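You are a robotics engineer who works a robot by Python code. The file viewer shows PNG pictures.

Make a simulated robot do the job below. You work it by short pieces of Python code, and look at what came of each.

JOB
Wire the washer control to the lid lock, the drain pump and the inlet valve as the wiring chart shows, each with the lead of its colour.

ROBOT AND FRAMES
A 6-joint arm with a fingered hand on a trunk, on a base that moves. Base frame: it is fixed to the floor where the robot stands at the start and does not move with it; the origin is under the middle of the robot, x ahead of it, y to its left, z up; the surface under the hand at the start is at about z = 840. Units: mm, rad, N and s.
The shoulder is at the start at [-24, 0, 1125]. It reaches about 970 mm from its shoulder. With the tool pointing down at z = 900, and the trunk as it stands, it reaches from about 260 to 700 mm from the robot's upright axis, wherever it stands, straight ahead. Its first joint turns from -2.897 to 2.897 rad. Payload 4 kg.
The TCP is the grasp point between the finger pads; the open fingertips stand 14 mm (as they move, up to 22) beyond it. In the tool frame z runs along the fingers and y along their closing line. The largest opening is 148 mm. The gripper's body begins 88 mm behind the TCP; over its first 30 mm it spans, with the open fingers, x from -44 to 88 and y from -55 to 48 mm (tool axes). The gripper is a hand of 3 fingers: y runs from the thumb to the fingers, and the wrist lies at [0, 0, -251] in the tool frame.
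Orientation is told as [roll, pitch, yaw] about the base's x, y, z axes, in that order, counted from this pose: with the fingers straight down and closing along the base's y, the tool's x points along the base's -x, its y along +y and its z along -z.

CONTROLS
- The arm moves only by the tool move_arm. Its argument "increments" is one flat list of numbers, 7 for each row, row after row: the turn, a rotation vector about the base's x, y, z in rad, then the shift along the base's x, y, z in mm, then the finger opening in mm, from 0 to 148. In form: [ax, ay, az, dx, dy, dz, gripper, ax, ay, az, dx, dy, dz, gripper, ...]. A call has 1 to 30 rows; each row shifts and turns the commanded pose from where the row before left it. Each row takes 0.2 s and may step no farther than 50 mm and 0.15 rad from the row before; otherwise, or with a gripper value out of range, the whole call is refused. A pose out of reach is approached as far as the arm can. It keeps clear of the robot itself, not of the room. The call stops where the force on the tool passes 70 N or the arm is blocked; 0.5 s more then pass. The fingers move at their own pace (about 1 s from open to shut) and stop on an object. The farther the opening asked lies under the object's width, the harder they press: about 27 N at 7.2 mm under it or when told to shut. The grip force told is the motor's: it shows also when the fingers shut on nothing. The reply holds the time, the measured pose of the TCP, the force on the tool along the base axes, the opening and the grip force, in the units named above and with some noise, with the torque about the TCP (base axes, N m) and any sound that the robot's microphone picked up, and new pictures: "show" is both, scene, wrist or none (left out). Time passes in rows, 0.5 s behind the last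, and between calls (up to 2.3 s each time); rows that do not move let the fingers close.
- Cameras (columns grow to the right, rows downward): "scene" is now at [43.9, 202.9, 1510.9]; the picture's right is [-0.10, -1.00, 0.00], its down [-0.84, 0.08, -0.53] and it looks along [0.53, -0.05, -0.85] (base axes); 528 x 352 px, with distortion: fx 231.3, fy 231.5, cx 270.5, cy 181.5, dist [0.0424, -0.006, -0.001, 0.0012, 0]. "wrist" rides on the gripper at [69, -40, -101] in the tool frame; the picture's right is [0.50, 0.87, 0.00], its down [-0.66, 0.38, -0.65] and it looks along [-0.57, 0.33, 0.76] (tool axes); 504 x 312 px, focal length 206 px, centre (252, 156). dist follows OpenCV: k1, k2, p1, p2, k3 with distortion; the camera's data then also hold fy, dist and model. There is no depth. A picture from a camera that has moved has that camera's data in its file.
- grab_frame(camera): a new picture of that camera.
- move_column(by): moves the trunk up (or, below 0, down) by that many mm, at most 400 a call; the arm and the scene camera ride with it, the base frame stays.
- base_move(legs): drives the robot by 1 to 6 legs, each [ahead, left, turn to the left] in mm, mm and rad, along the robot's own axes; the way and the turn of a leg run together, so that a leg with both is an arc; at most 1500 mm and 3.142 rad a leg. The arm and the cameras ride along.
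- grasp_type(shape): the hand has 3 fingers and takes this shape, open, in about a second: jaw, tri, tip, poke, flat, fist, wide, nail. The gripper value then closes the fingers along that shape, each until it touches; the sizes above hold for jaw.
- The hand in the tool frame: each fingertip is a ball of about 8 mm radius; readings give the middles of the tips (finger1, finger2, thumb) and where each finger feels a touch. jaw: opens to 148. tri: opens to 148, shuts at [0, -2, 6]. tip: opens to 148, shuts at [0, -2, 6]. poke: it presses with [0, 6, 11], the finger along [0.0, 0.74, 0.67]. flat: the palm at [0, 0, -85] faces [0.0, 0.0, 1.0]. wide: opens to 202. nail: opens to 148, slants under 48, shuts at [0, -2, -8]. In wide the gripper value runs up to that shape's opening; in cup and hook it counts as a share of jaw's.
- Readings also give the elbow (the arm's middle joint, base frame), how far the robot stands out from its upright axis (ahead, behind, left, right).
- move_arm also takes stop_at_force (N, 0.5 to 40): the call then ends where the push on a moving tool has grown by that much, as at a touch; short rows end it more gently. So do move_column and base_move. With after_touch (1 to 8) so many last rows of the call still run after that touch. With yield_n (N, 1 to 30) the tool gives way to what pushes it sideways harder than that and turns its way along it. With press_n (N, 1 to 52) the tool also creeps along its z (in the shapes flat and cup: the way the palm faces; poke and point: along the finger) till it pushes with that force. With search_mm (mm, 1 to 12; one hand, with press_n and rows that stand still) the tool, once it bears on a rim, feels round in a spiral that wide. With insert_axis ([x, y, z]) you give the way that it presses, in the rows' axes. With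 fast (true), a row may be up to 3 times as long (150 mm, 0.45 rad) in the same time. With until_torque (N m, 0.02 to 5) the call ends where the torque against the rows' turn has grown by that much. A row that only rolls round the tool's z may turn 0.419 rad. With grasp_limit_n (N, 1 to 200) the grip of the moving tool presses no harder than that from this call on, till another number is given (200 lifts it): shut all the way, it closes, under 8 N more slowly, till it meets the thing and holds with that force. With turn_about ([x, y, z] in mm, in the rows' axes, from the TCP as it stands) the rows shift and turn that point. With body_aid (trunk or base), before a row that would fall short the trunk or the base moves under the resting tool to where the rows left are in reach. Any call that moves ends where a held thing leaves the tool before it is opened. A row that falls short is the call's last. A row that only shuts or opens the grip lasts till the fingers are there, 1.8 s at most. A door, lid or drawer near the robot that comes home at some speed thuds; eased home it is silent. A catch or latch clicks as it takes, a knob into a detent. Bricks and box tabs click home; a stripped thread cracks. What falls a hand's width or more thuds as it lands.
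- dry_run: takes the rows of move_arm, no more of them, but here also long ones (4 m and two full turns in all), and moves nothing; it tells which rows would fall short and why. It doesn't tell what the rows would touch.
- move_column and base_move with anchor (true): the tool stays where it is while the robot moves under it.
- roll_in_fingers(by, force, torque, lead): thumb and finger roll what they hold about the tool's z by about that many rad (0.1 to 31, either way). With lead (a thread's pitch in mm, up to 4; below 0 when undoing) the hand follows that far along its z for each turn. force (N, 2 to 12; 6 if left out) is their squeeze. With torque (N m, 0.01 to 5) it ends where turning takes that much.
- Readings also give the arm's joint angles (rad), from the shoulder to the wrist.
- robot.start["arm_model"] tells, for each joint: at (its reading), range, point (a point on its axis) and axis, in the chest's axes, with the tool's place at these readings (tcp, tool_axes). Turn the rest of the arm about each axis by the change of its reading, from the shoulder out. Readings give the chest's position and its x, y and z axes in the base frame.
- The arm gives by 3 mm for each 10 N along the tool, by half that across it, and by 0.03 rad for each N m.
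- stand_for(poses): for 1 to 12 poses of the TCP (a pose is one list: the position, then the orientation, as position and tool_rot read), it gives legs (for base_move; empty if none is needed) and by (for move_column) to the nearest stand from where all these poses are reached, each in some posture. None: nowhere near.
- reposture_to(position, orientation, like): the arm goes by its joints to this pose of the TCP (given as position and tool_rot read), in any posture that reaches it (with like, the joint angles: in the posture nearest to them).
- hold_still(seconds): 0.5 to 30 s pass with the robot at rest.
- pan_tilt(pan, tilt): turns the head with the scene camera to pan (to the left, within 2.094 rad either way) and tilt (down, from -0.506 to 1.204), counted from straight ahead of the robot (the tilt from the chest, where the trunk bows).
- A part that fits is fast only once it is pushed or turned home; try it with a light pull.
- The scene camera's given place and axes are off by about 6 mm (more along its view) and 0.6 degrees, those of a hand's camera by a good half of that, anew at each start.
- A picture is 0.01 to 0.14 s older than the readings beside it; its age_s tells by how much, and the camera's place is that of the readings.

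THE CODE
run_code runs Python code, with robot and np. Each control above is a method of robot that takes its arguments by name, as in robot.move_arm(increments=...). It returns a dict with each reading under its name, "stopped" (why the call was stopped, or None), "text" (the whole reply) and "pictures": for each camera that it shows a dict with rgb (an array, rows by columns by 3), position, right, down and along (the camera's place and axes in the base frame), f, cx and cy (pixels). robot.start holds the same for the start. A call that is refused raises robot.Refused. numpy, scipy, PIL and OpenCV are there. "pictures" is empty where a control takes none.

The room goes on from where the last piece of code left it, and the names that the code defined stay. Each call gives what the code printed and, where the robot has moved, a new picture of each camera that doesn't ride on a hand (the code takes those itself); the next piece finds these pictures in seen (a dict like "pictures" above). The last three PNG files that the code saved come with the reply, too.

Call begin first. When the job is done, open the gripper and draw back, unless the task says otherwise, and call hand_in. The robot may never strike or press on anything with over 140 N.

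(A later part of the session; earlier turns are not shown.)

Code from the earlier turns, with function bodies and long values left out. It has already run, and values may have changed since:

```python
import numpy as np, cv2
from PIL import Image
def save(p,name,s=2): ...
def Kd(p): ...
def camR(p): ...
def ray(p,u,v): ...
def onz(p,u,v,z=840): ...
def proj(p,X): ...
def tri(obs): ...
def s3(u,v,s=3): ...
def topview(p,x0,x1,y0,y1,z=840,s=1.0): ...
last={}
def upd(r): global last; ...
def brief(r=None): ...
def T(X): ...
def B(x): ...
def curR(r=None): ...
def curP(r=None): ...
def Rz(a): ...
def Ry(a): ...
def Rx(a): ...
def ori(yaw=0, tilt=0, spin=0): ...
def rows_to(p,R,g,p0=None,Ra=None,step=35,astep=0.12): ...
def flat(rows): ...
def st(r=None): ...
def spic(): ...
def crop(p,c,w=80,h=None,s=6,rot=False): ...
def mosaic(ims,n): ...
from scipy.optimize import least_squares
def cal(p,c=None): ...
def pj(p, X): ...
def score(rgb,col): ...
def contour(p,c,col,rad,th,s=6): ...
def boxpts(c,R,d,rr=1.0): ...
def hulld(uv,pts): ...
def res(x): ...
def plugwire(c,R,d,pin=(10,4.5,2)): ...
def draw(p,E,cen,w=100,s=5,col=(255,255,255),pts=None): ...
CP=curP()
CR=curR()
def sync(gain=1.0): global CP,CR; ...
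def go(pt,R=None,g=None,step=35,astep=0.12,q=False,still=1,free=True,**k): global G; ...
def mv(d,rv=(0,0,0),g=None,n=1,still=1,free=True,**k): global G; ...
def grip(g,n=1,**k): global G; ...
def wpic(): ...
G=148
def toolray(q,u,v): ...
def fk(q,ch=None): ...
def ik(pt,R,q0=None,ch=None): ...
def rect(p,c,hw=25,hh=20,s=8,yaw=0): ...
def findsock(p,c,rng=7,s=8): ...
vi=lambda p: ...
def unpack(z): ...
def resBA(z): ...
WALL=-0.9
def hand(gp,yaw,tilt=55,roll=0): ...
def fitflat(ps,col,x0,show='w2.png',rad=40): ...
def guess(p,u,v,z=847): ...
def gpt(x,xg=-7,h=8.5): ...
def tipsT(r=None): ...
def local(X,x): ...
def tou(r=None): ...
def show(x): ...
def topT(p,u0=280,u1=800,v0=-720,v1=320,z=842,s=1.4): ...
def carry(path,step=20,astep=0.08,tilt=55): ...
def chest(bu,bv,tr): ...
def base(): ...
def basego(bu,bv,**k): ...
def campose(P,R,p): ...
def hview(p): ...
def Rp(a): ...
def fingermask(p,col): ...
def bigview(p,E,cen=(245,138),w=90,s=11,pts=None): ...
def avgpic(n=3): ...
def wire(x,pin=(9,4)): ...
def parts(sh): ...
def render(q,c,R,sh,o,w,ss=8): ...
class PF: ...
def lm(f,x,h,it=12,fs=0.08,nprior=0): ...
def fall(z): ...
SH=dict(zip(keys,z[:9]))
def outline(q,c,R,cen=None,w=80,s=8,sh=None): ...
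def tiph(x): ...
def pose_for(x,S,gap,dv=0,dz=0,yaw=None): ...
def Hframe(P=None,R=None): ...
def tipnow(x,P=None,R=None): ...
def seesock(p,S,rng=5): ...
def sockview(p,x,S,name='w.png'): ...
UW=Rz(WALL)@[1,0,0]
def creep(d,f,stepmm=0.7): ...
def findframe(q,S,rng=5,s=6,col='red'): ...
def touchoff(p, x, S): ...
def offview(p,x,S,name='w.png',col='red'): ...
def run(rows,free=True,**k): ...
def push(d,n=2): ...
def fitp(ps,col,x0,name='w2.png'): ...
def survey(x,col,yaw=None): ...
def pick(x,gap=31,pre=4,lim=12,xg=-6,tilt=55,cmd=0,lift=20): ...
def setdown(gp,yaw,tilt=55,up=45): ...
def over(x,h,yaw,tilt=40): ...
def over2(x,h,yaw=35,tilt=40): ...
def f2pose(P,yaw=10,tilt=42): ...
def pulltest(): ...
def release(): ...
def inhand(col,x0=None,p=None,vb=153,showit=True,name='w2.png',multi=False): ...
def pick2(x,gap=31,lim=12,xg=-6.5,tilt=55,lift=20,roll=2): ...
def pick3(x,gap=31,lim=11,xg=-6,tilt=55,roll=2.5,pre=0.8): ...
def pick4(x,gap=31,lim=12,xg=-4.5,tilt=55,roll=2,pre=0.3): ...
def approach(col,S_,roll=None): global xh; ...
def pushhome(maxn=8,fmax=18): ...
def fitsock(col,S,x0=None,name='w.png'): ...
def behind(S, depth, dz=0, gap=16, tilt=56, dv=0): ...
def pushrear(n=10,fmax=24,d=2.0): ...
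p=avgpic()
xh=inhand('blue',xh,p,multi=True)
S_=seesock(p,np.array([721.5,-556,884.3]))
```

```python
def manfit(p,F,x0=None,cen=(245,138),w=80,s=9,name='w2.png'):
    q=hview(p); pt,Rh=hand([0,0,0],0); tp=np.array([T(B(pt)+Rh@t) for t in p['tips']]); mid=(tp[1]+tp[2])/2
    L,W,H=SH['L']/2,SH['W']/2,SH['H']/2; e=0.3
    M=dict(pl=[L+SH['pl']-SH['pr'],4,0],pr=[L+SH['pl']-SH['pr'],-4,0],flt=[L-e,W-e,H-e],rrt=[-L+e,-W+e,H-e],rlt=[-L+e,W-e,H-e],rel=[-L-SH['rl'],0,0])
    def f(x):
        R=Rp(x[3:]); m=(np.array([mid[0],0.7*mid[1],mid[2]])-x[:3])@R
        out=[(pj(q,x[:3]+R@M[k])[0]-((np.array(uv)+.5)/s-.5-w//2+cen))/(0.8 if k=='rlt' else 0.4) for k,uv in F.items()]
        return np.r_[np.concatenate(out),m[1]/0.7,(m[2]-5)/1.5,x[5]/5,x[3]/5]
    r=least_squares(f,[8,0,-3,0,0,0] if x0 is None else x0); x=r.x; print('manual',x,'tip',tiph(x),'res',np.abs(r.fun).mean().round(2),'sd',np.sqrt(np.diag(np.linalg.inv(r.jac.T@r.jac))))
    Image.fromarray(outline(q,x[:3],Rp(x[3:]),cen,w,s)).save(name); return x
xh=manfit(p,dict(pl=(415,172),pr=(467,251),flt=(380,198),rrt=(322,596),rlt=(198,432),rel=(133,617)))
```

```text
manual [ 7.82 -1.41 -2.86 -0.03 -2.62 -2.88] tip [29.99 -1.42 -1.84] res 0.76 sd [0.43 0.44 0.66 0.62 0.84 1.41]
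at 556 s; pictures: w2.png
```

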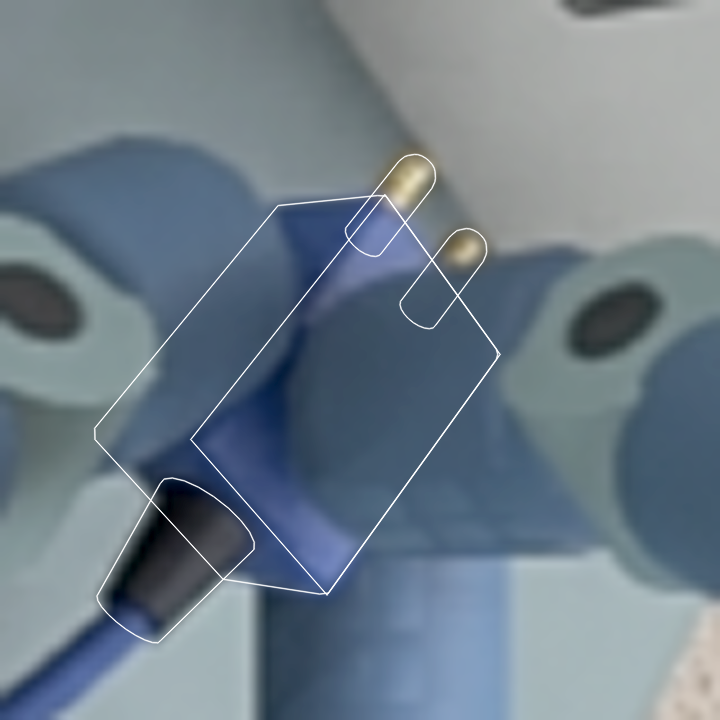

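```python
def approach2(S_):
    go(*pose_for(xh,S_,14),step=6,astep=.03,q=True); p=avgpic(); S_=seesock(p,S_,4)
    go(*pose_for(xh,S_,8),step=3,astep=.02,q=True); p=avgpic(); S_=seesock(p,S_,3)
    rows=rows_to(B(pose_for(xh,S_,5)[0]),pose_for(xh,S_,5)[1],G,CP,CR,step=3); run(rows+[[0]*6+[G]],free=False)
    creep(9,2,0.6)
    p=avgpic(); offview(p,xh,S_); return S_,p
S_,p=approach2(S_)
```

```text
socket seen [ 721.5  -556.12  884.42] 0.97
socket seen [ 721.5  -555.38  884.92] 0.95
STOPPED stopped in row 11: the force on the tool changed by as much as was asked; the commanded pose now lies on the row's line, as far along as the tool got
tip [ 722.15 -555.19  885.51] meas [ 722.15 -555.19  885.61] F [-0.54 -0.07 -0.21] gf 11.7 gap 15.2 []
socket [ 721.5  -555.21  885.09] tip on face [ 721.5  -554.66  886.43] move by [ 0.   -0.54 -1.33]
at 562 s; pictures: scene, w.png
```

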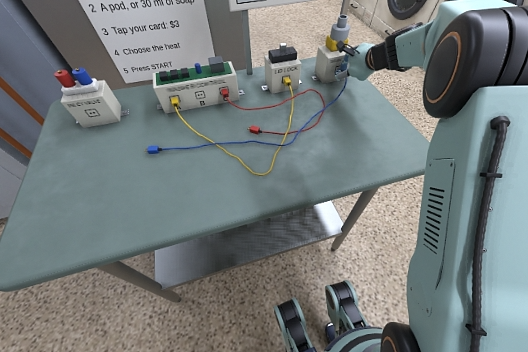

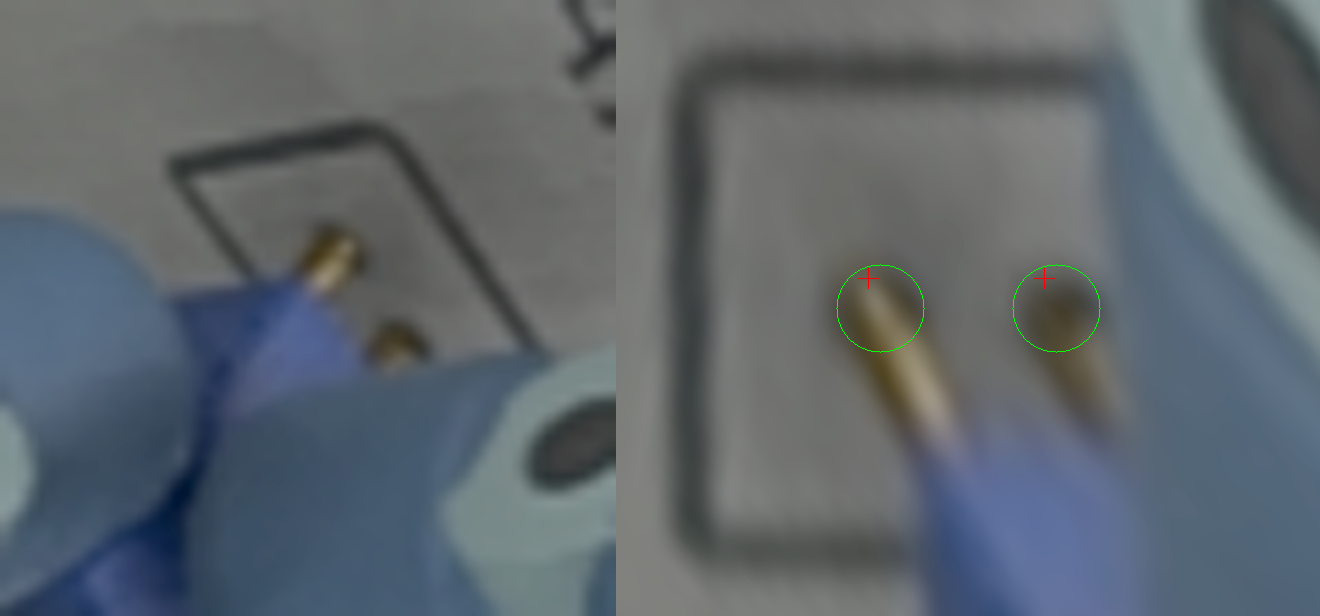

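```python
def pushin(u_touch,maxn=10,fmax=17,lim=16):
    mv([0,-0.2,-0.4],still=0,free=False)
    for i in range(maxn):
        F=push(2.0,3)
        if 'heard' in last: return True
        u=tipnow(xh,curP(),curR())[0]
        if i==2: grip(0,2,grasp_limit_n=lim)
        if -F[0]>fmax or u>u_touch+12.5: return False
        c=np.array([0,F[1],F[2]]); c[np.abs(c)<1]=0
        if c.any(): mv(np.clip(c/4,-.6,.6),still=0,free=False)
    return False
print(pushin(722))
p=avgpic(); offview(p,xh,S_); print(last['fingertips'],last.get('touch'))
```

```text
d 2.0 meas [ 724.5  -557.14  884.36] F [-1.93  0.63 -0.24] gf 11.9
d 2.0 meas [ 725.76 -557.59  885.24] F [-4.42 -0.3   0.22] gf 12.1
d 2.0 meas [ 724.8  -555.78  884.74] F [-5.69 -0.95  0.38] gf 12.1
d 2.0 meas [ 727.67 -554.77  885.64] F [-8.91  0.47  1.53] gf 16.6
d 2.0 meas [ 727.93 -556.04  887.05] F [-10.71   0.06   1.16] gf 15.7
d 2.0 meas [ 728.62 -555.93  887.52] F [-13.2   -0.27   0.82] gf 15.8
d 2.0 meas [ 728.89 -557.4   886.92] F [-15.18   0.64   0.88] gf 16.2
d 2.0 meas [ 732.98 -555.46  886.65] F [-14.9    0.27   2.1 ] gf 16.2
d 2.0 meas [ 734.28 -556.5   886.66] F [-16.35  -0.87   0.58] gf 16.0
d 2.0 meas [ 736.42 -556.15  888.13] F [-15.69  -0.05   0.94] gf 15.9
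False
socket [ 721.5  -550.38  889.92] tip on face [ 721.5  -539.14  915.23] move by [  0.   -11.24 -25.3 ]
[[-0.9, 0.1, -4.4], [-12.9, 10.0, 3.7], [0.6, -14.7, 4.6]] [[-7.4, 1.8, 3.5], [-9.6, 6.0, 5.1], [-1.0, -11.0, 4.8]]
at 578 s; pictures: scene, w.png
```

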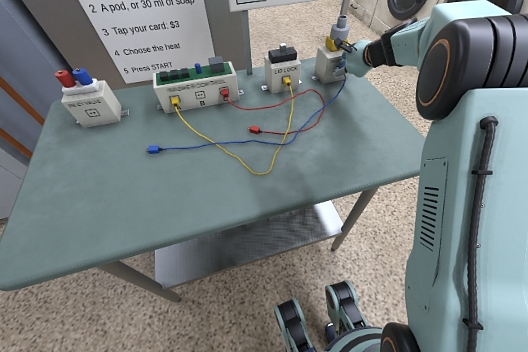

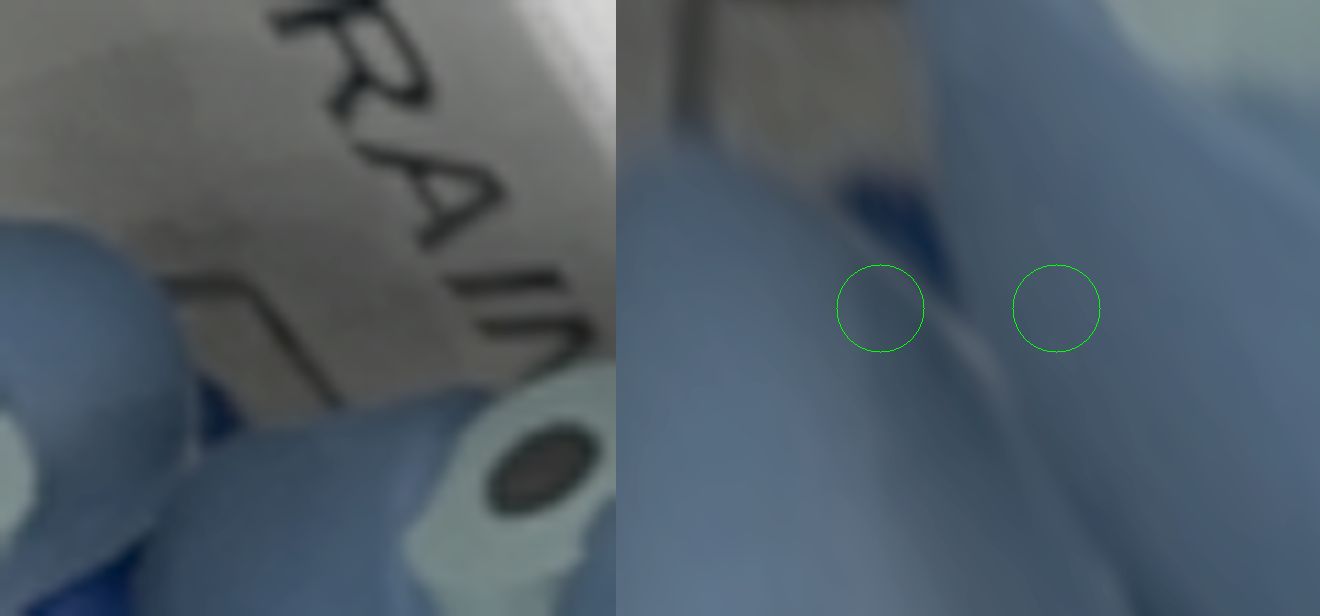

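```python
import inspect
print(S_,G,xh); st(); print(tipsT())
```

```text
[ 721.5  -555.38  884.92] 0 [ 7.82 -1.41 -2.86 -0.03 -2.62 -2.88]
t 578.2 P [ 707.88 -554.93  902.1 ] rpy [  29.97   45.32 -139.73] F [-14.66   0.26   0.9 ] gap 17.8 gf 15.9  
[[ 703.93 -555.51  904.18]
 [ 706.78 -569.64  894.19]
 [ 707.6  -541.49  894.56]]
at 578 s; pictures: none, as the robot has not moved
```

```python
F=T(last.get('mean force',last['wrist_force']))
for i in range(6):
    if F[0]>-2.5: break
    F=push(np.clip(F[0]/2.3,-4,-0.7),2)
grip(27,1,grasp_limit_n=6); st()
mv(-11*UW,n=3,free=False,still=0); mv(-6*UW,n=2,free=False); grip(33,1); st()
r_=fitsock('blue',S_,[6,0,0,0,0,0])
```

```text
d -4.0 meas [ 734.81 -555.98  885.86] F [-8.02 -0.35  1.63] gf 16.0
d -3.487643320466567 meas [ 733.32 -555.59  886.16] F [-2.03 -1.11  2.12] gf 15.5
t 581.7 P [ 703.2  -554.63  898.5 ] rpy [  30.14   45.78 -139.62] F [-5.33  0.93 -0.9 ] gap 26.4 gf 0.0  
t 584.2 P [ 688.9 -554.4  899.6] rpy [  30.08   45.55 -139.62] F [0.84 0.11 0.1 ] gap 34.1 gf 0.0  
socket [ 721.5  -555.54  885.09] depth,yaw,pitch,roll [ 5.26 -1.   -3.71  2.33 -0.26 -0.01] centre [ 704.61 -555.24  883.99]
at 584 s; pictures: scene, w.png
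```

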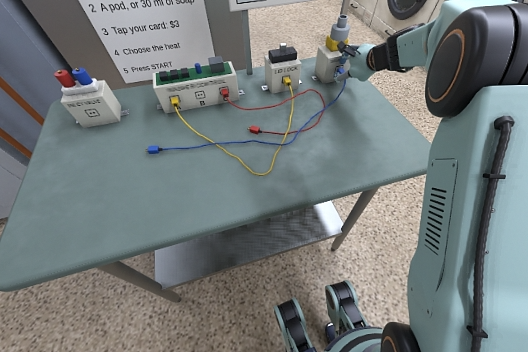

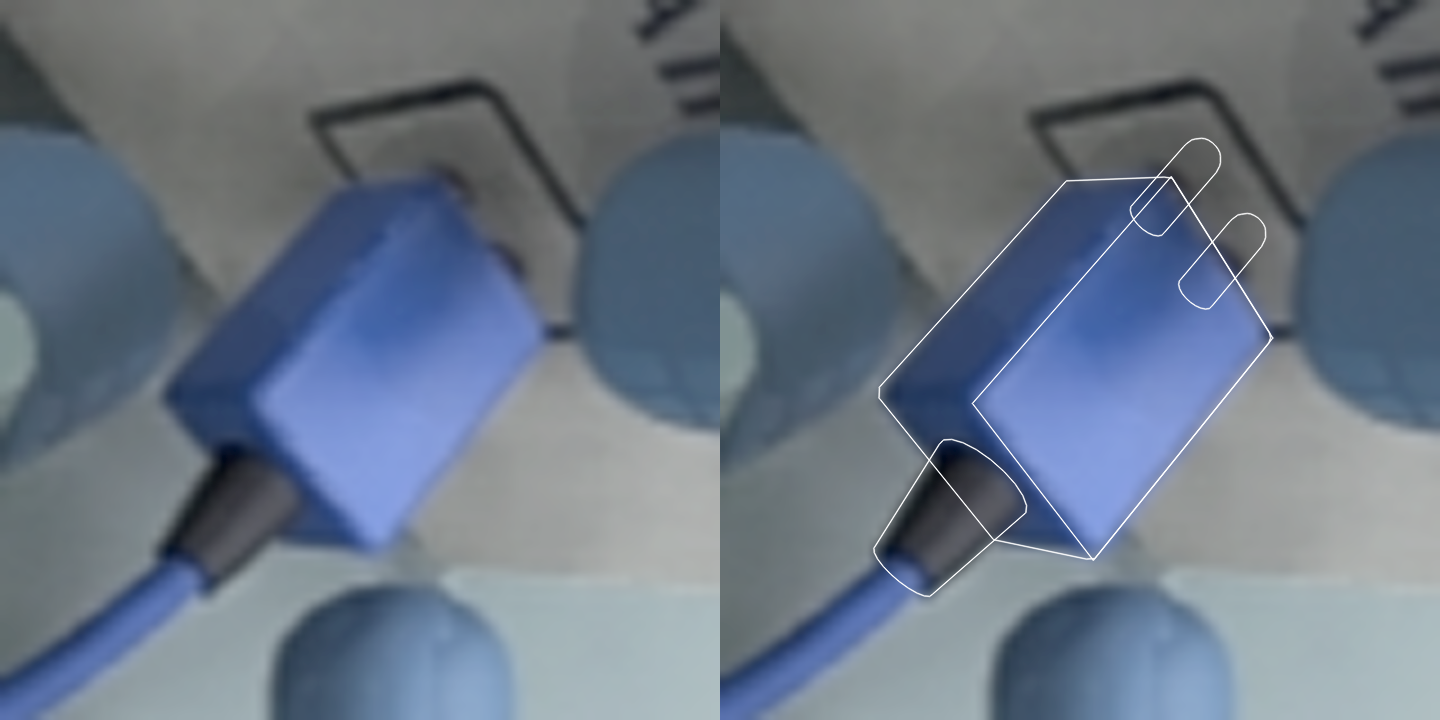

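```python
Sx=r_[0]
behind(Sx,5.3,dz=-1.0)
pa=wpic()
mv([0,0,0],grasp_limit_n=25,free=False)
ok=pushrear(4,10,2.0)
pb=wpic()
Image.fromarray(np.hstack([crop(p,(245,140),110,s=5) for p in (pa,pb)])).save('w.png')
```

```text
tips [[ 689.66 -555.77  902.6 ]
 [ 677.73 -568.5   883.56]
 [ 677.04 -542.78  882.25]] target [ 678.72 -554.87  884.09] None
tips [ 679.8 -554.2  882.2] w 26.6 F [-0.09  0.12 -0.2 ] gf 0.1 [None, None, None]
tips [ 683.  -554.8  882.3] w 26.6 F [-0.05  0.1   0.19] gf 0.1 [None, None, None]
tips [ 684.2 -555.1  883.6] w 26.6 F [-0.17 -0.19 -0.22] gf 0.0 [None, None, None]
tips [ 684.4 -553.4  883.9] w 25.3 F [-2.13 -0.1   0.12] gf 5.1 [None, [689.6, -561.7, 883.5], [689.5, -545.0, 884.8]]
at 594 s; pictures: scene, w.png
```

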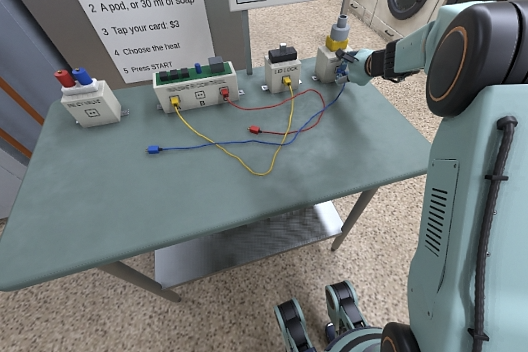

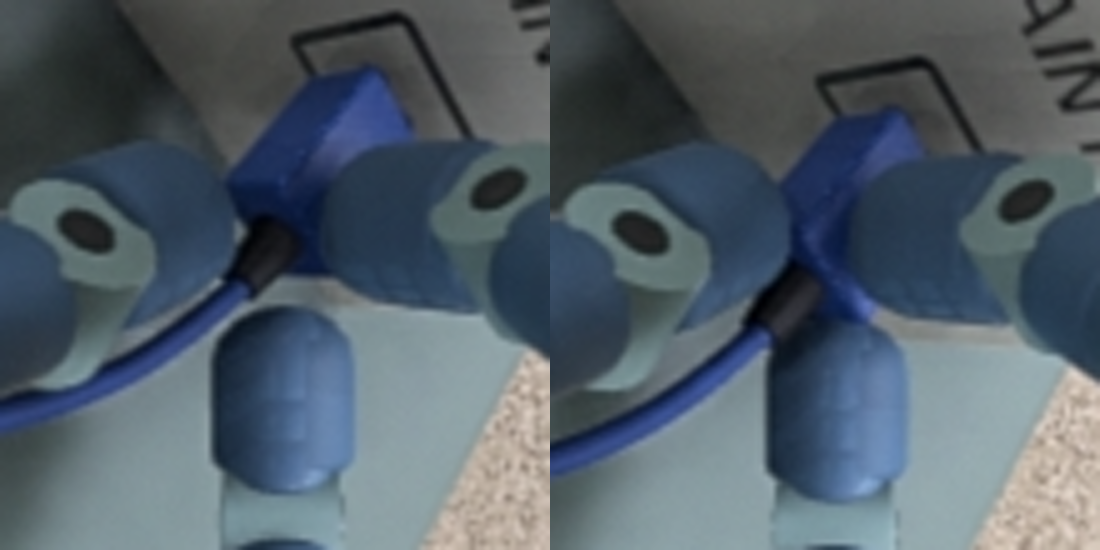

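```python
ok=pushrear(7,17,2.0)
pb=wpic()
Image.fromarray(np.hstack([crop(p,(245,140),110,s=5) for p in (pa,pb)])).save('w.png')
```

```text
tips [ 686.5 -554.1  883.4] w 25.8 F [-6.62  0.72 -0.17] gf 0.9 [None, [688.6, -562.6, 884.4], [691.8, -544.5, 883.1]]
tips [ 686.4 -553.6  883.9] w 24.8 F [-8.02  2.44  0.35] gf 4.8 [None, [689.1, -560.4, 884.5], [690.5, -543.2, 884.1]]
tips [ 688.5 -553.6  883.5] w 28.3 F [-10.05   2.65   0.15] gf 2.5 [None, [688.6, -561.1, 883.2], [692.4, -542.5, 883.4]]
tips [ 689.3 -553.4  883.2] w 27.5 F [-13.17   3.25   0.04] gf 4.9 [None, [689.7, -560.2, 883.5], [691.2, -542.8, 883.7]]
tips [ 689.9 -553.   883.2] w 27.4 F [-15.73   3.24   0.07] gf 4.1 [None, [690.8, -560.9, 883.4], [692.9, -542.9, 883.8]]
tips [ 696.3 -554.1  884.1] w 27.6 F [-11.65   2.22   0.25] gf 2.7 [None, [697.2, -562.2, 885.3], [695.6, -545.0, 882.5]]
tips [ 698.3 -553.4  884.1] w 29.9 F [-1.91  0.54  0.49] gf 0.9 [None, [698.0, -562.8, 884.5], [697.8, -545.2, 883.7]]
at 605 s; pictures: scene, w.png
```

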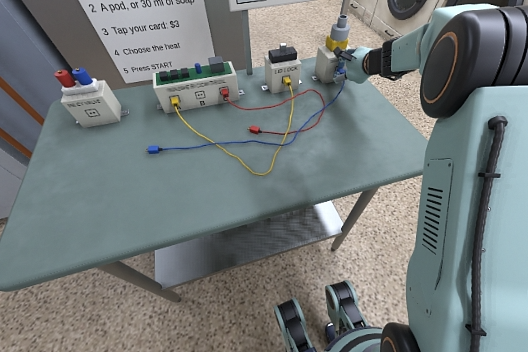

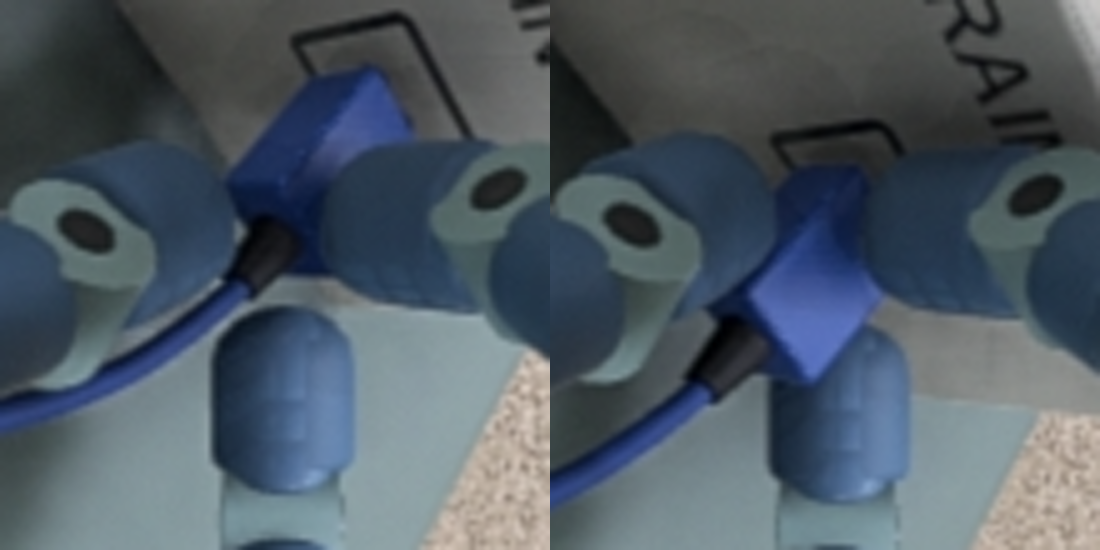

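```python
grip(28,1,grasp_limit_n=6); st()
mv(-7*UW,n=3,free=False,still=0); grip(33,1); sync(); st()
r_=fitsock('blue',S_,[7,0,0,0,0,0])
```

```text
t 606.5 P [ 697.8  -554.28  893.4 ] rpy [  36.67   45.95 -134.75] F [-0.64 -0.51 -1.5 ] gap 27.6 gf 0.0  
t 608.1 P [ 692.09 -553.19  892.6 ] rpy [  36.67   45.95 -134.75] F [ 0.14  0.02 -0.4 ] gap 32.2 gf 0.0  
socket [ 721.5  -555.21  883.76] depth,yaw,pitch,roll [ 7.44 -2.81 -6.55  2.07 -0.26  0.  ] centre [ 706.87 -554.52  882.08]
at 608 s; pictures: scene, w.png
```

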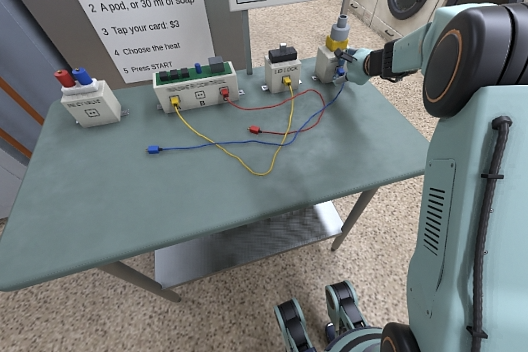

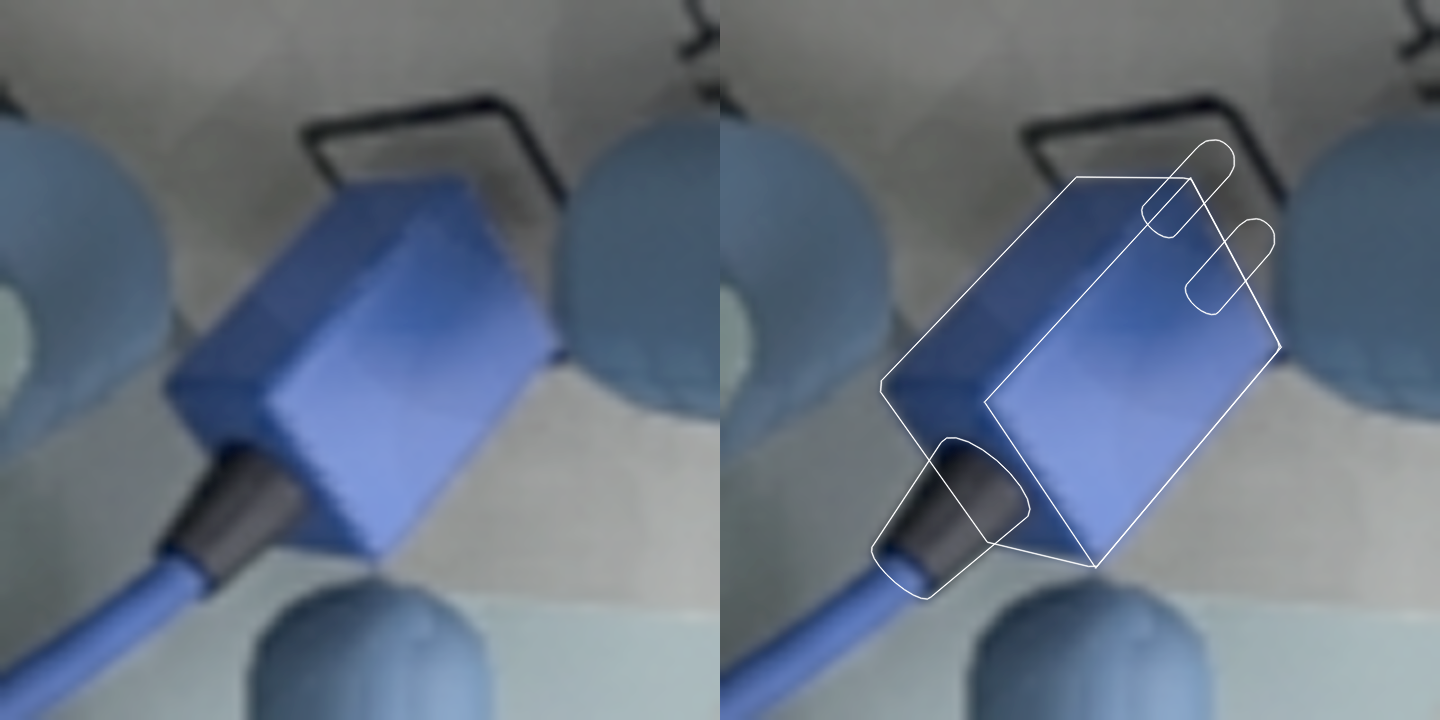

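```python
mv(-10*UW,n=3,free=False,still=0)
Sx=np.array([721.5,-555.0,884.6])
behind(Sx+[2,0,0],7.4,dz=-2.0,gap=12,tilt=58,dv=0.8)
pa=wpic()
pushrear(1,10,1.5)
grip(9,2,grasp_limit_n=12); print(tipsT(),last['gripper_force'],last['finger_gap'],tou())
pb=wpic()
Image.fromarray(np.hstack([crop(p,(245,140),110,s=5) for p in (pa,pb)])).save('w.png')
```

```text
tips [[ 691.48 -555.14  899.25]
 [ 681.75 -565.3   884.34]
 [ 682.24 -542.79  883.93]] target [ 682.83 -553.56  882.6 ] None
tips [ 683.5 -554.8  884. ] w 23.9 F [ 0.03  0.35 -0.09] gf 0.1 [None, None, None]
[[ 693.74 -555.74  900.29]
 [ 683.05 -565.97  885.36]
 [ 685.03 -545.22  884.92]] 0.0 9.9 [None, array([ 690.87, -563.22,  883.25]), None]
at 614 s; pictures: scene, w.png
```

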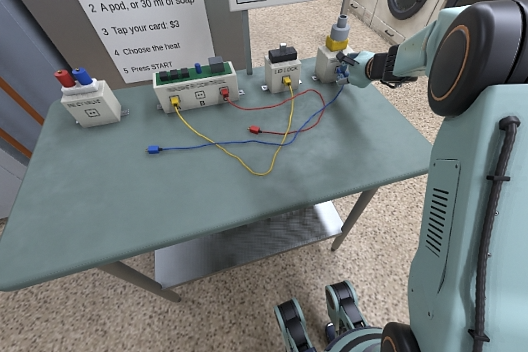

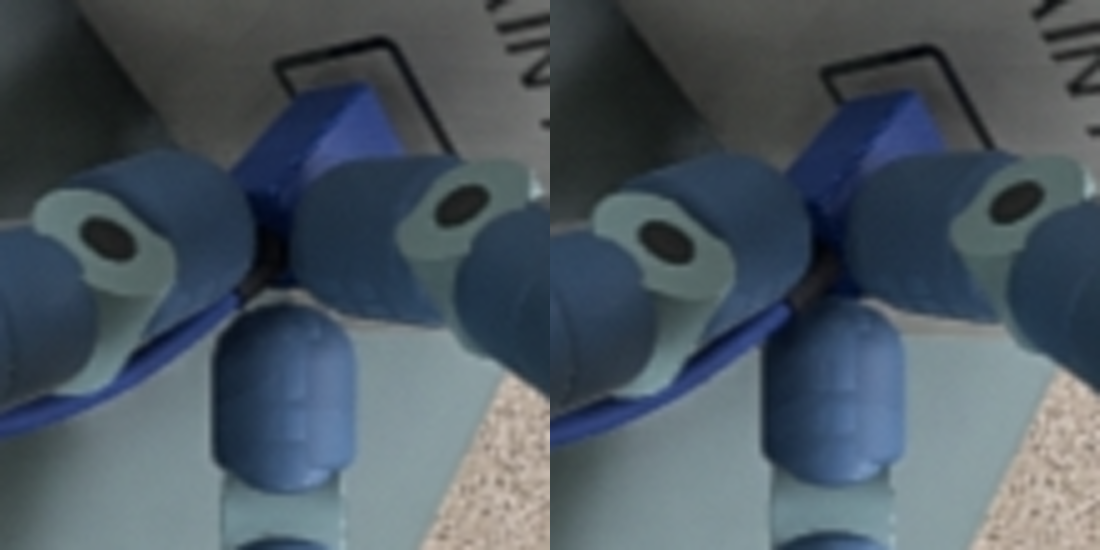

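```python
mv([0,0.7,0],grasp_limit_n=25,free=False)
ok=pushrear(9,19,1.6)
pb=wpic()
Image.fromarray(np.hstack([crop(p,(245,140),110,s=5) for p in (pa,pb)])).save('w.png')
```

```text
tips [ 683.8 -554.3  885. ] w 21.4 F [-2.4  -0.49  0.07] gf 0.0 [None, [690.7, -562.5, 883.7], [693.2, -544.5, 884.6]]
tips [ 684.5 -553.3  884.8] w 21.4 F [-5.31 -0.49 -0.49] gf 0.1 [None, [689.9, -561.6, 885.0], [693.7, -543.0, 884.8]]
tips [ 684.9 -553.3  884.9] w 21.4 F [-7.36 -0.05 -0.33] gf 0.0 [None, [691.1, -560.7, 884.6], [693.2, -543.2, 884.6]]
tips [ 687.2 -554.1  884.1] w 20.5 F [-9.35  0.11 -0.55] gf 0.1 [None, [692.7, -561.4, 883.2], [693.8, -544.3, 883.2]]
EXTRA {'heard': 'snap'}
tips [ 689.5 -555.2  885.1] w 21.5 F [-11.52   0.37  -0.25] gf 0.1 [None, [694.2, -562.1, 884.1], [695.5, -544.9, 884.8]]
at 622 s; pictures: scene, w.png
```

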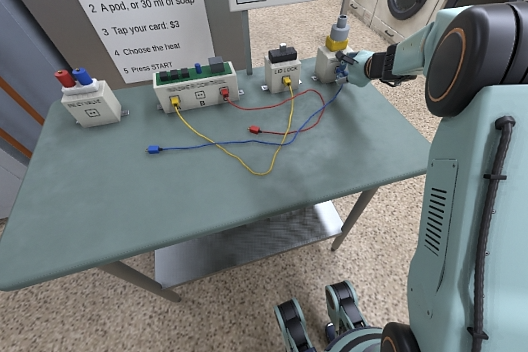

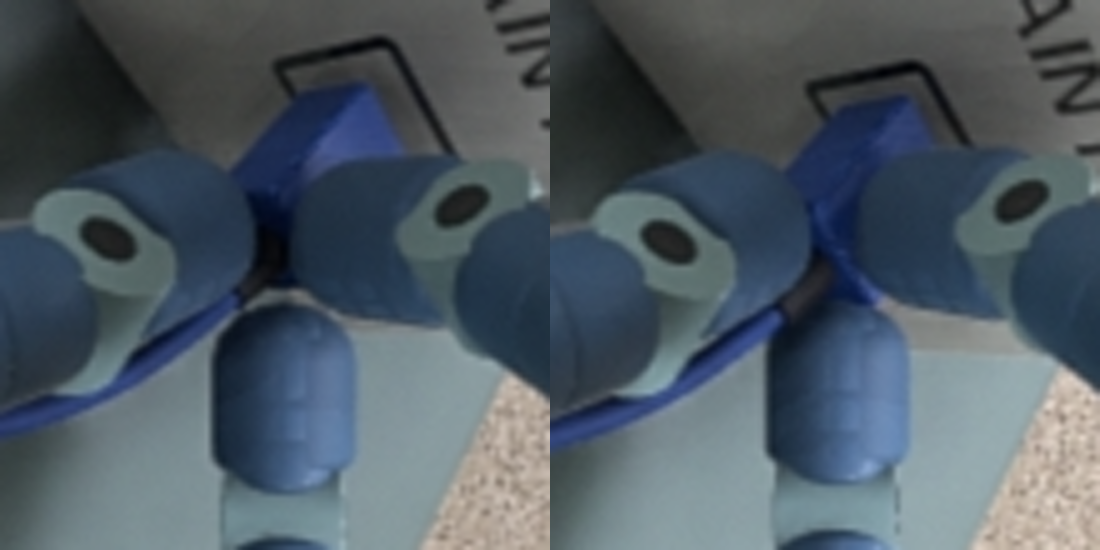

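```python
mv(-8*UW,n=3,free=False,still=0); grip(33,2,grasp_limit_n=6); st()
sync()
go(*hand(np.array([721.5,-555,885])+[-27,0,5],WALL,55),step=4,q=True,stop_at_force=2); st()
r_=fitsock('blue',S_,[9,0,0,0,0,0])
```

```text
t 624.1 P [ 682.89 -553.7   893.7 ] rpy [  38.5    46.75 -133.54] F [0.1 0.3 0.2] gap 33.8 gf 0.1  
t 625.3 P [ 695.15 -555.78  899.8 ] rpy [  35.52   45.44 -135.66] F [-1.01  0.65  0.8 ] gap 33.8 gf 0.0  
socket [ 721.5  -555.88  885.76] depth,yaw,pitch,roll [ 9.5  -3.2  -3.33  1.6  -0.09 -0.05] centre [ 708.87 -555.06  884.98]
at 625 s; pictures: scene, w.png
```

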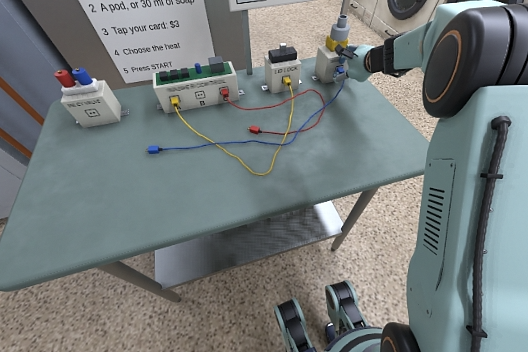

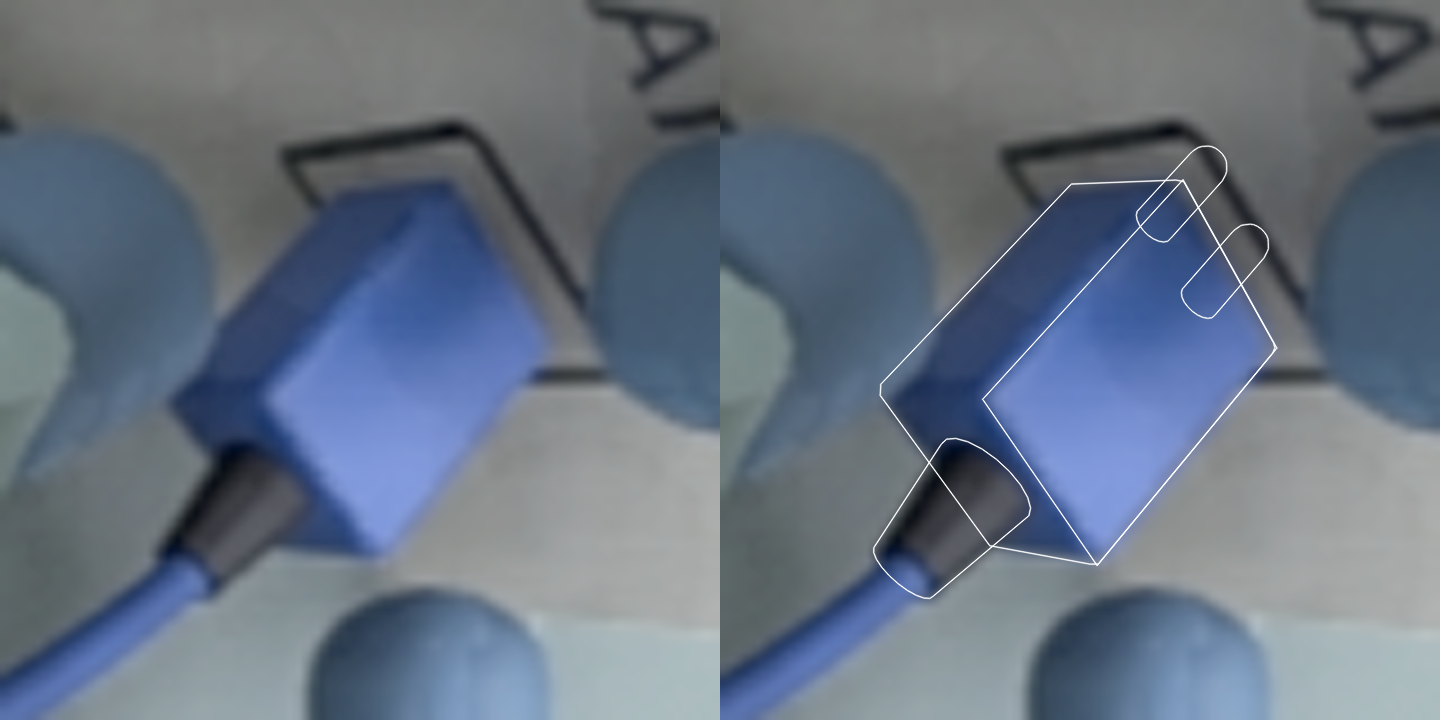

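```python
mv(-22*UW+[0,0,18],n=4,free=False); sync()
mv([-70,0,90],n=5); st()
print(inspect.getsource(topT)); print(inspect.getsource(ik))
ps_=spic(); im=topT(ps_); print(type(im))
```

```text
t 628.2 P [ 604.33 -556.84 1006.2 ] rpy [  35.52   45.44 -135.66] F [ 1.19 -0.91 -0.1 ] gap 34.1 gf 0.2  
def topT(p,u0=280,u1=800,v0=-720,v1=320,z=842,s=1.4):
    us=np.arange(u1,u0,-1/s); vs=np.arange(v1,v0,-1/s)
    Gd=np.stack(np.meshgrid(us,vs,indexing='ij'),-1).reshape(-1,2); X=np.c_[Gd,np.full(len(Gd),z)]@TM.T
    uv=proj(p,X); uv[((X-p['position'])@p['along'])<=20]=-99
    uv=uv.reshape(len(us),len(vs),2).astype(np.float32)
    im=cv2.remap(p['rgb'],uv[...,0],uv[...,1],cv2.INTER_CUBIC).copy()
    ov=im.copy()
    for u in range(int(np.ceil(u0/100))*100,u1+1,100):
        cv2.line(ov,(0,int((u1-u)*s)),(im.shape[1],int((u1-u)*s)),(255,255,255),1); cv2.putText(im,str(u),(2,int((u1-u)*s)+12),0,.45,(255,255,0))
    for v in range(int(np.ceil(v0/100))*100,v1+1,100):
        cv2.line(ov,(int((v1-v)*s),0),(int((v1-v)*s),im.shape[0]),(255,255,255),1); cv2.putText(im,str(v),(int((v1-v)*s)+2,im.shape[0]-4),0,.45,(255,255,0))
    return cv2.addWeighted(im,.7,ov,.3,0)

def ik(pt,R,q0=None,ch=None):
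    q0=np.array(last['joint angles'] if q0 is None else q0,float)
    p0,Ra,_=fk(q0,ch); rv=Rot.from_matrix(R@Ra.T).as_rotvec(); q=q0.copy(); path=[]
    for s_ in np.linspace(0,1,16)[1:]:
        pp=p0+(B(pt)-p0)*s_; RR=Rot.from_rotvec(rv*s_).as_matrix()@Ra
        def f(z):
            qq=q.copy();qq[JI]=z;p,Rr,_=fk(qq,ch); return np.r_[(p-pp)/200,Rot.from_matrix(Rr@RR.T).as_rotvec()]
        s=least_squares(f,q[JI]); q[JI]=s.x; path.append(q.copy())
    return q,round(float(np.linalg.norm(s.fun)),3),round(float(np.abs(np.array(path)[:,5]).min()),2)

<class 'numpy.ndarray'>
at 628 s; pictures: scene
```

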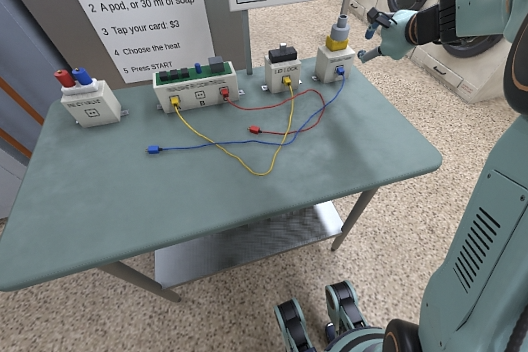

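```python
Image.fromarray(im).save('top.png')
q=np.array(last['joint angles']); print(q, base())
for gp,yaw,tl in [([565,75,905],80,30),([565,75,848],80,55),([600,20,900],50,55),([650,-50,900],20,55),([700,-85,885],0,55)]:
    q,e,m=ik(*hand(gp,yaw,tl),q); print(gp,yaw,tl,q.round(2),e,m)
```

```text
[ 0.61  0.21  0.    1.58  1.22  0.59 -0.35] [ -12.78 -287.55]
[565, 75, 905] 80 30 [-0.44  0.56  0.    1.01  0.38  1.09 -0.07] 0.0 0.61
[565, 75, 848] 80 55 [-0.29  0.54  0.    1.41  1.16  0.86 -0.84] 0.0 0.85
[600, 20, 900] 50 55 [-0.31  0.33  0.    1.64  1.34  0.42 -0.68] 0.0 0.42
[650, -50, 900] 20 55 [-0.35  0.32  0.    1.66  4.36  0.04 -3.38] 0.0 0.02
[700, -85, 885] 0 55 [-0.39  0.45  0.    1.47  4.85  0.36 -3.66] 0.0 0.06
at 628 s; pictures: top.png
```

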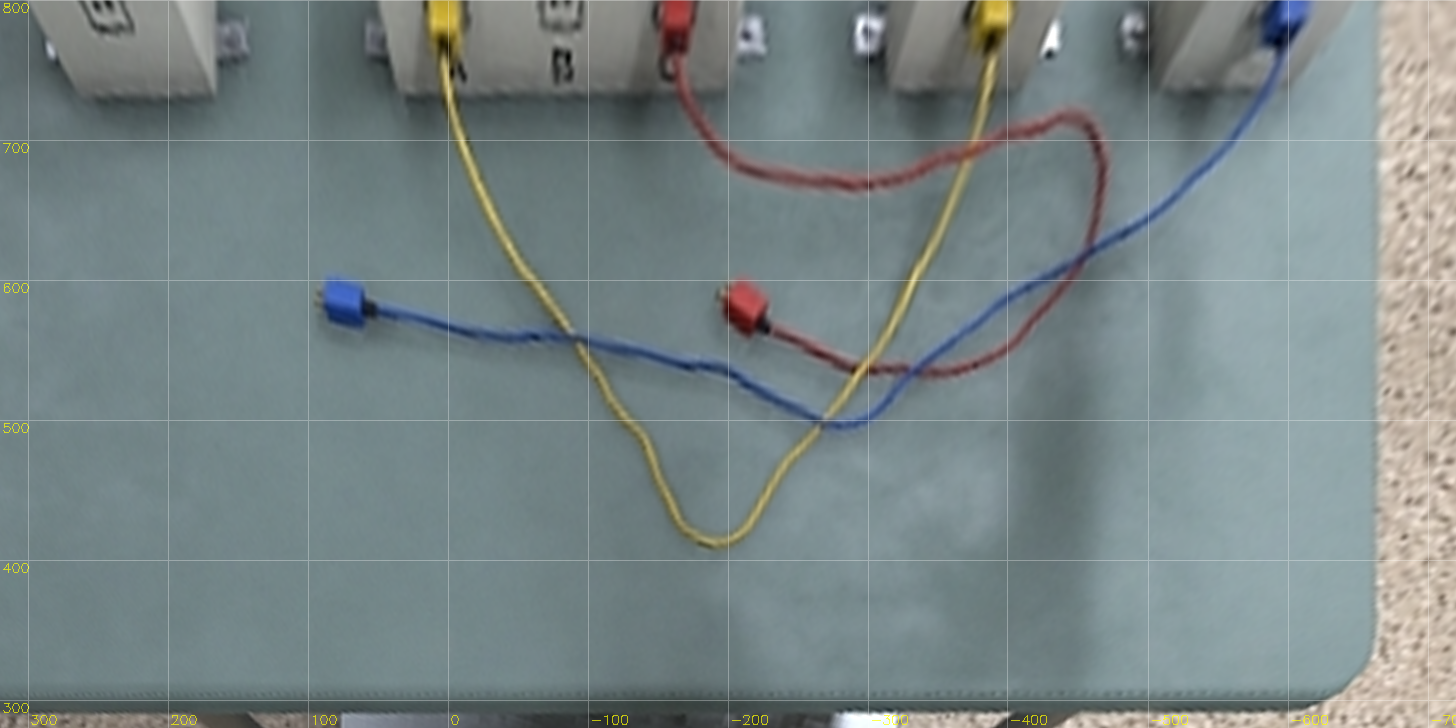

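```python
basego(-13,-365); st()
q=np.array(last['joint angles']); print(q, base())
for gp,yaw,tl in [([560,-400,1010],20,40),([560,-100,1000],60,30),([575,75,905],80,30),([575,75,848],80,55),([580,60,900],75,45),([590,20,910],55,25),([630,-50,910],15,25),([660,-85,905],0,35),([680,-85,890],0,55),([700,-85,885],0,55)]:
    q,e,m=ik(*hand(gp,yaw,tl),q); print(gp,yaw,tl,q.round(2),e,m)
```

```text
base [ -13.75 -359.45] 0.652 None
t 629.7 P [ 604.42 -632.3  1005.7 ] rpy [  35.52   45.44 -135.66] F [-0.35  1.02  0.7 ] gap 34.1 gf 0.0  
[ 0.61  0.21  0.    1.58  1.22  0.59 -0.35] [ -13.75 -359.45]
[560, -400, 1010] 20 40 [0.23 0.   0.   1.65 0.62 0.74 0.13] 0.0 0.6
[560, -100, 1000] 60 30 [-0.34  0.29  0.    1.18  0.31  1.07  0.22] 0.0 0.75
[575, 75, 905] 80 30 [-0.54  0.77  0.    0.64  0.3   1.21  0.1 ] 0.0 1.06
[575, 75, 848] 80 55 [-0.41  0.65  0.    1.23  1.09  0.8  -0.68] 0.0 0.8
[580, 60, 900] 75 45 [-0.46  0.57  0.    1.12  0.68  0.83 -0.21] 0.0 0.79
[590, 20, 910] 55 25 [-0.54  0.63  0.    0.87  0.08  1.06  0.56] 0.0 0.83
[630, -50, 910] 15 25 [-0.52  0.6   0.    0.91 -0.24  1.01  1.35] 0.0 0.98
[660, -85, 905] 0 35 [-0.51  0.55  0.    1.08 -0.52  0.81  1.78] 0.0 0.81
[680, -85, 890] 0 55 [-0.53  0.5   0.    1.4  -1.37  0.5   2.61] 0.0 0.5
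[700, -85, 885] 0 55 [-0.51  0.55  0.    1.32 -1.32  0.49  2.54] 0.0 0.49
at 630 s; pictures: scene
```

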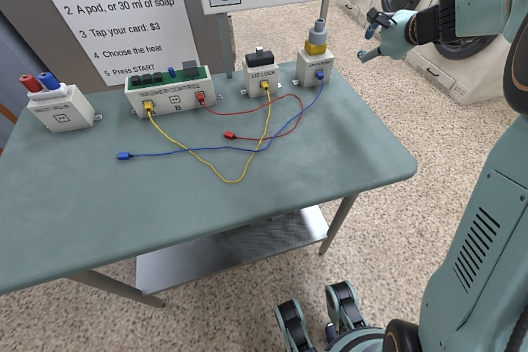

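```python
carry([([560,-400,1010],20,40),([560,-100,1000],60,30),([572,75,930],80,30)],step=35,astep=.1)
go(*hand([572,75,905],80,30),g=90); p=wpic(); save(p) if False else Image.fromarray(cv2.resize(p['rgb'],None,fx=2,fy=2,interpolation=cv2.INTER_CUBIC)).save('w.png')
```

```text
t 634.8 P [573.74  79.84 940.7 ] rpy [ 16.21  25.73 -66.51] F [ 0.21  1.1  -0.5 ] gap 34.1 gf 0.0  
t 635.6 P [572.23  80.49 912.8 ] rpy [ 16.21  25.84 -66.56] F [ 0.8  -0.11  0.7 ] gap 89.3 gf 0.0
at 636 s; pictures: scene, w.png
```

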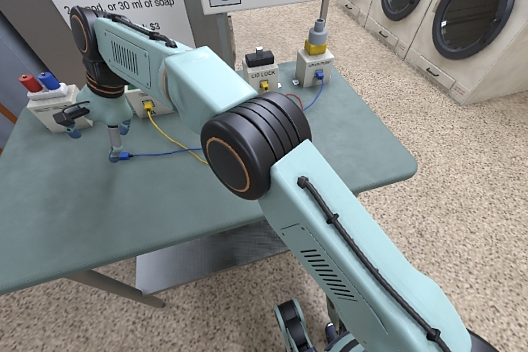

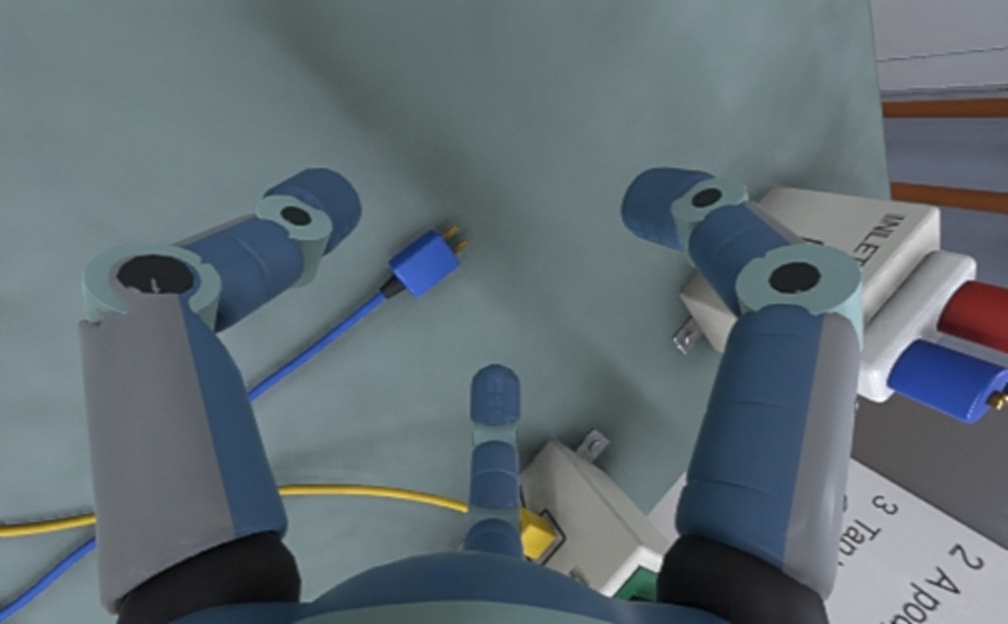

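```python
g0=guess(p,213,132); print(g0, guess(p,228,119), guess(p,194,146))
x,ps=survey([g0[0],g0[1],84],'blue')
```

```text
[577.77  71.89] [580.68  89.87] [572.64  51.38]
blue [575.07  71.84  76.21] res 0.51
blue [574.95  71.83  76.43] 0.117
[-0.457, 0.681, 0.0, 0.922, 0.62, 1.019, -0.243]
at 637 s; pictures: scene, w2.png
```

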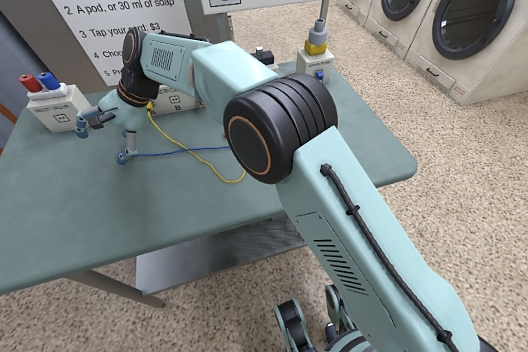

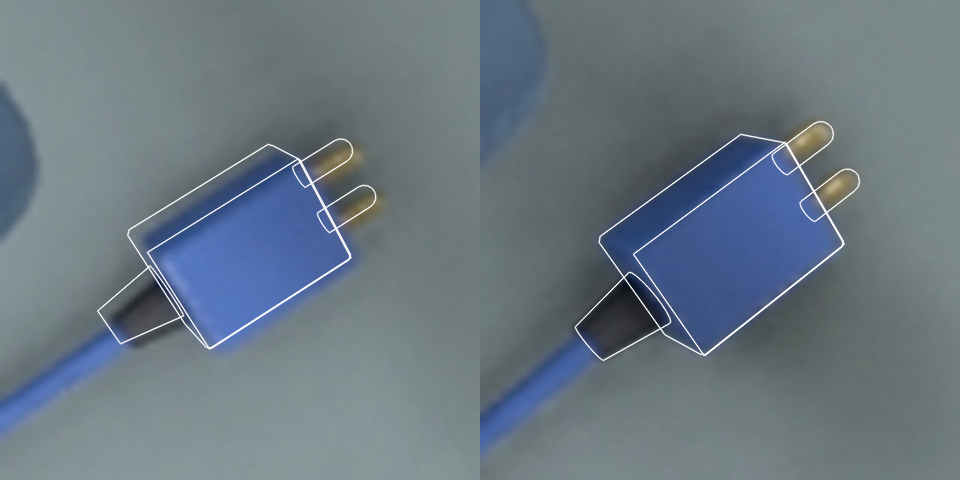

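```python
for h,tl in [(50,42),(42,52)]:
    go(*hand(gpt(x,0,h=h),x[2],tl),g=60,q=True,still=3); p=avgpic(); x_=fitp([p],'blue',x)
```

```text
blue [575.22  71.23  76.7 ] 0.061
blue [576.95  72.48  77.23] 0.084
at 640 s; pictures: scene, w2.png
```

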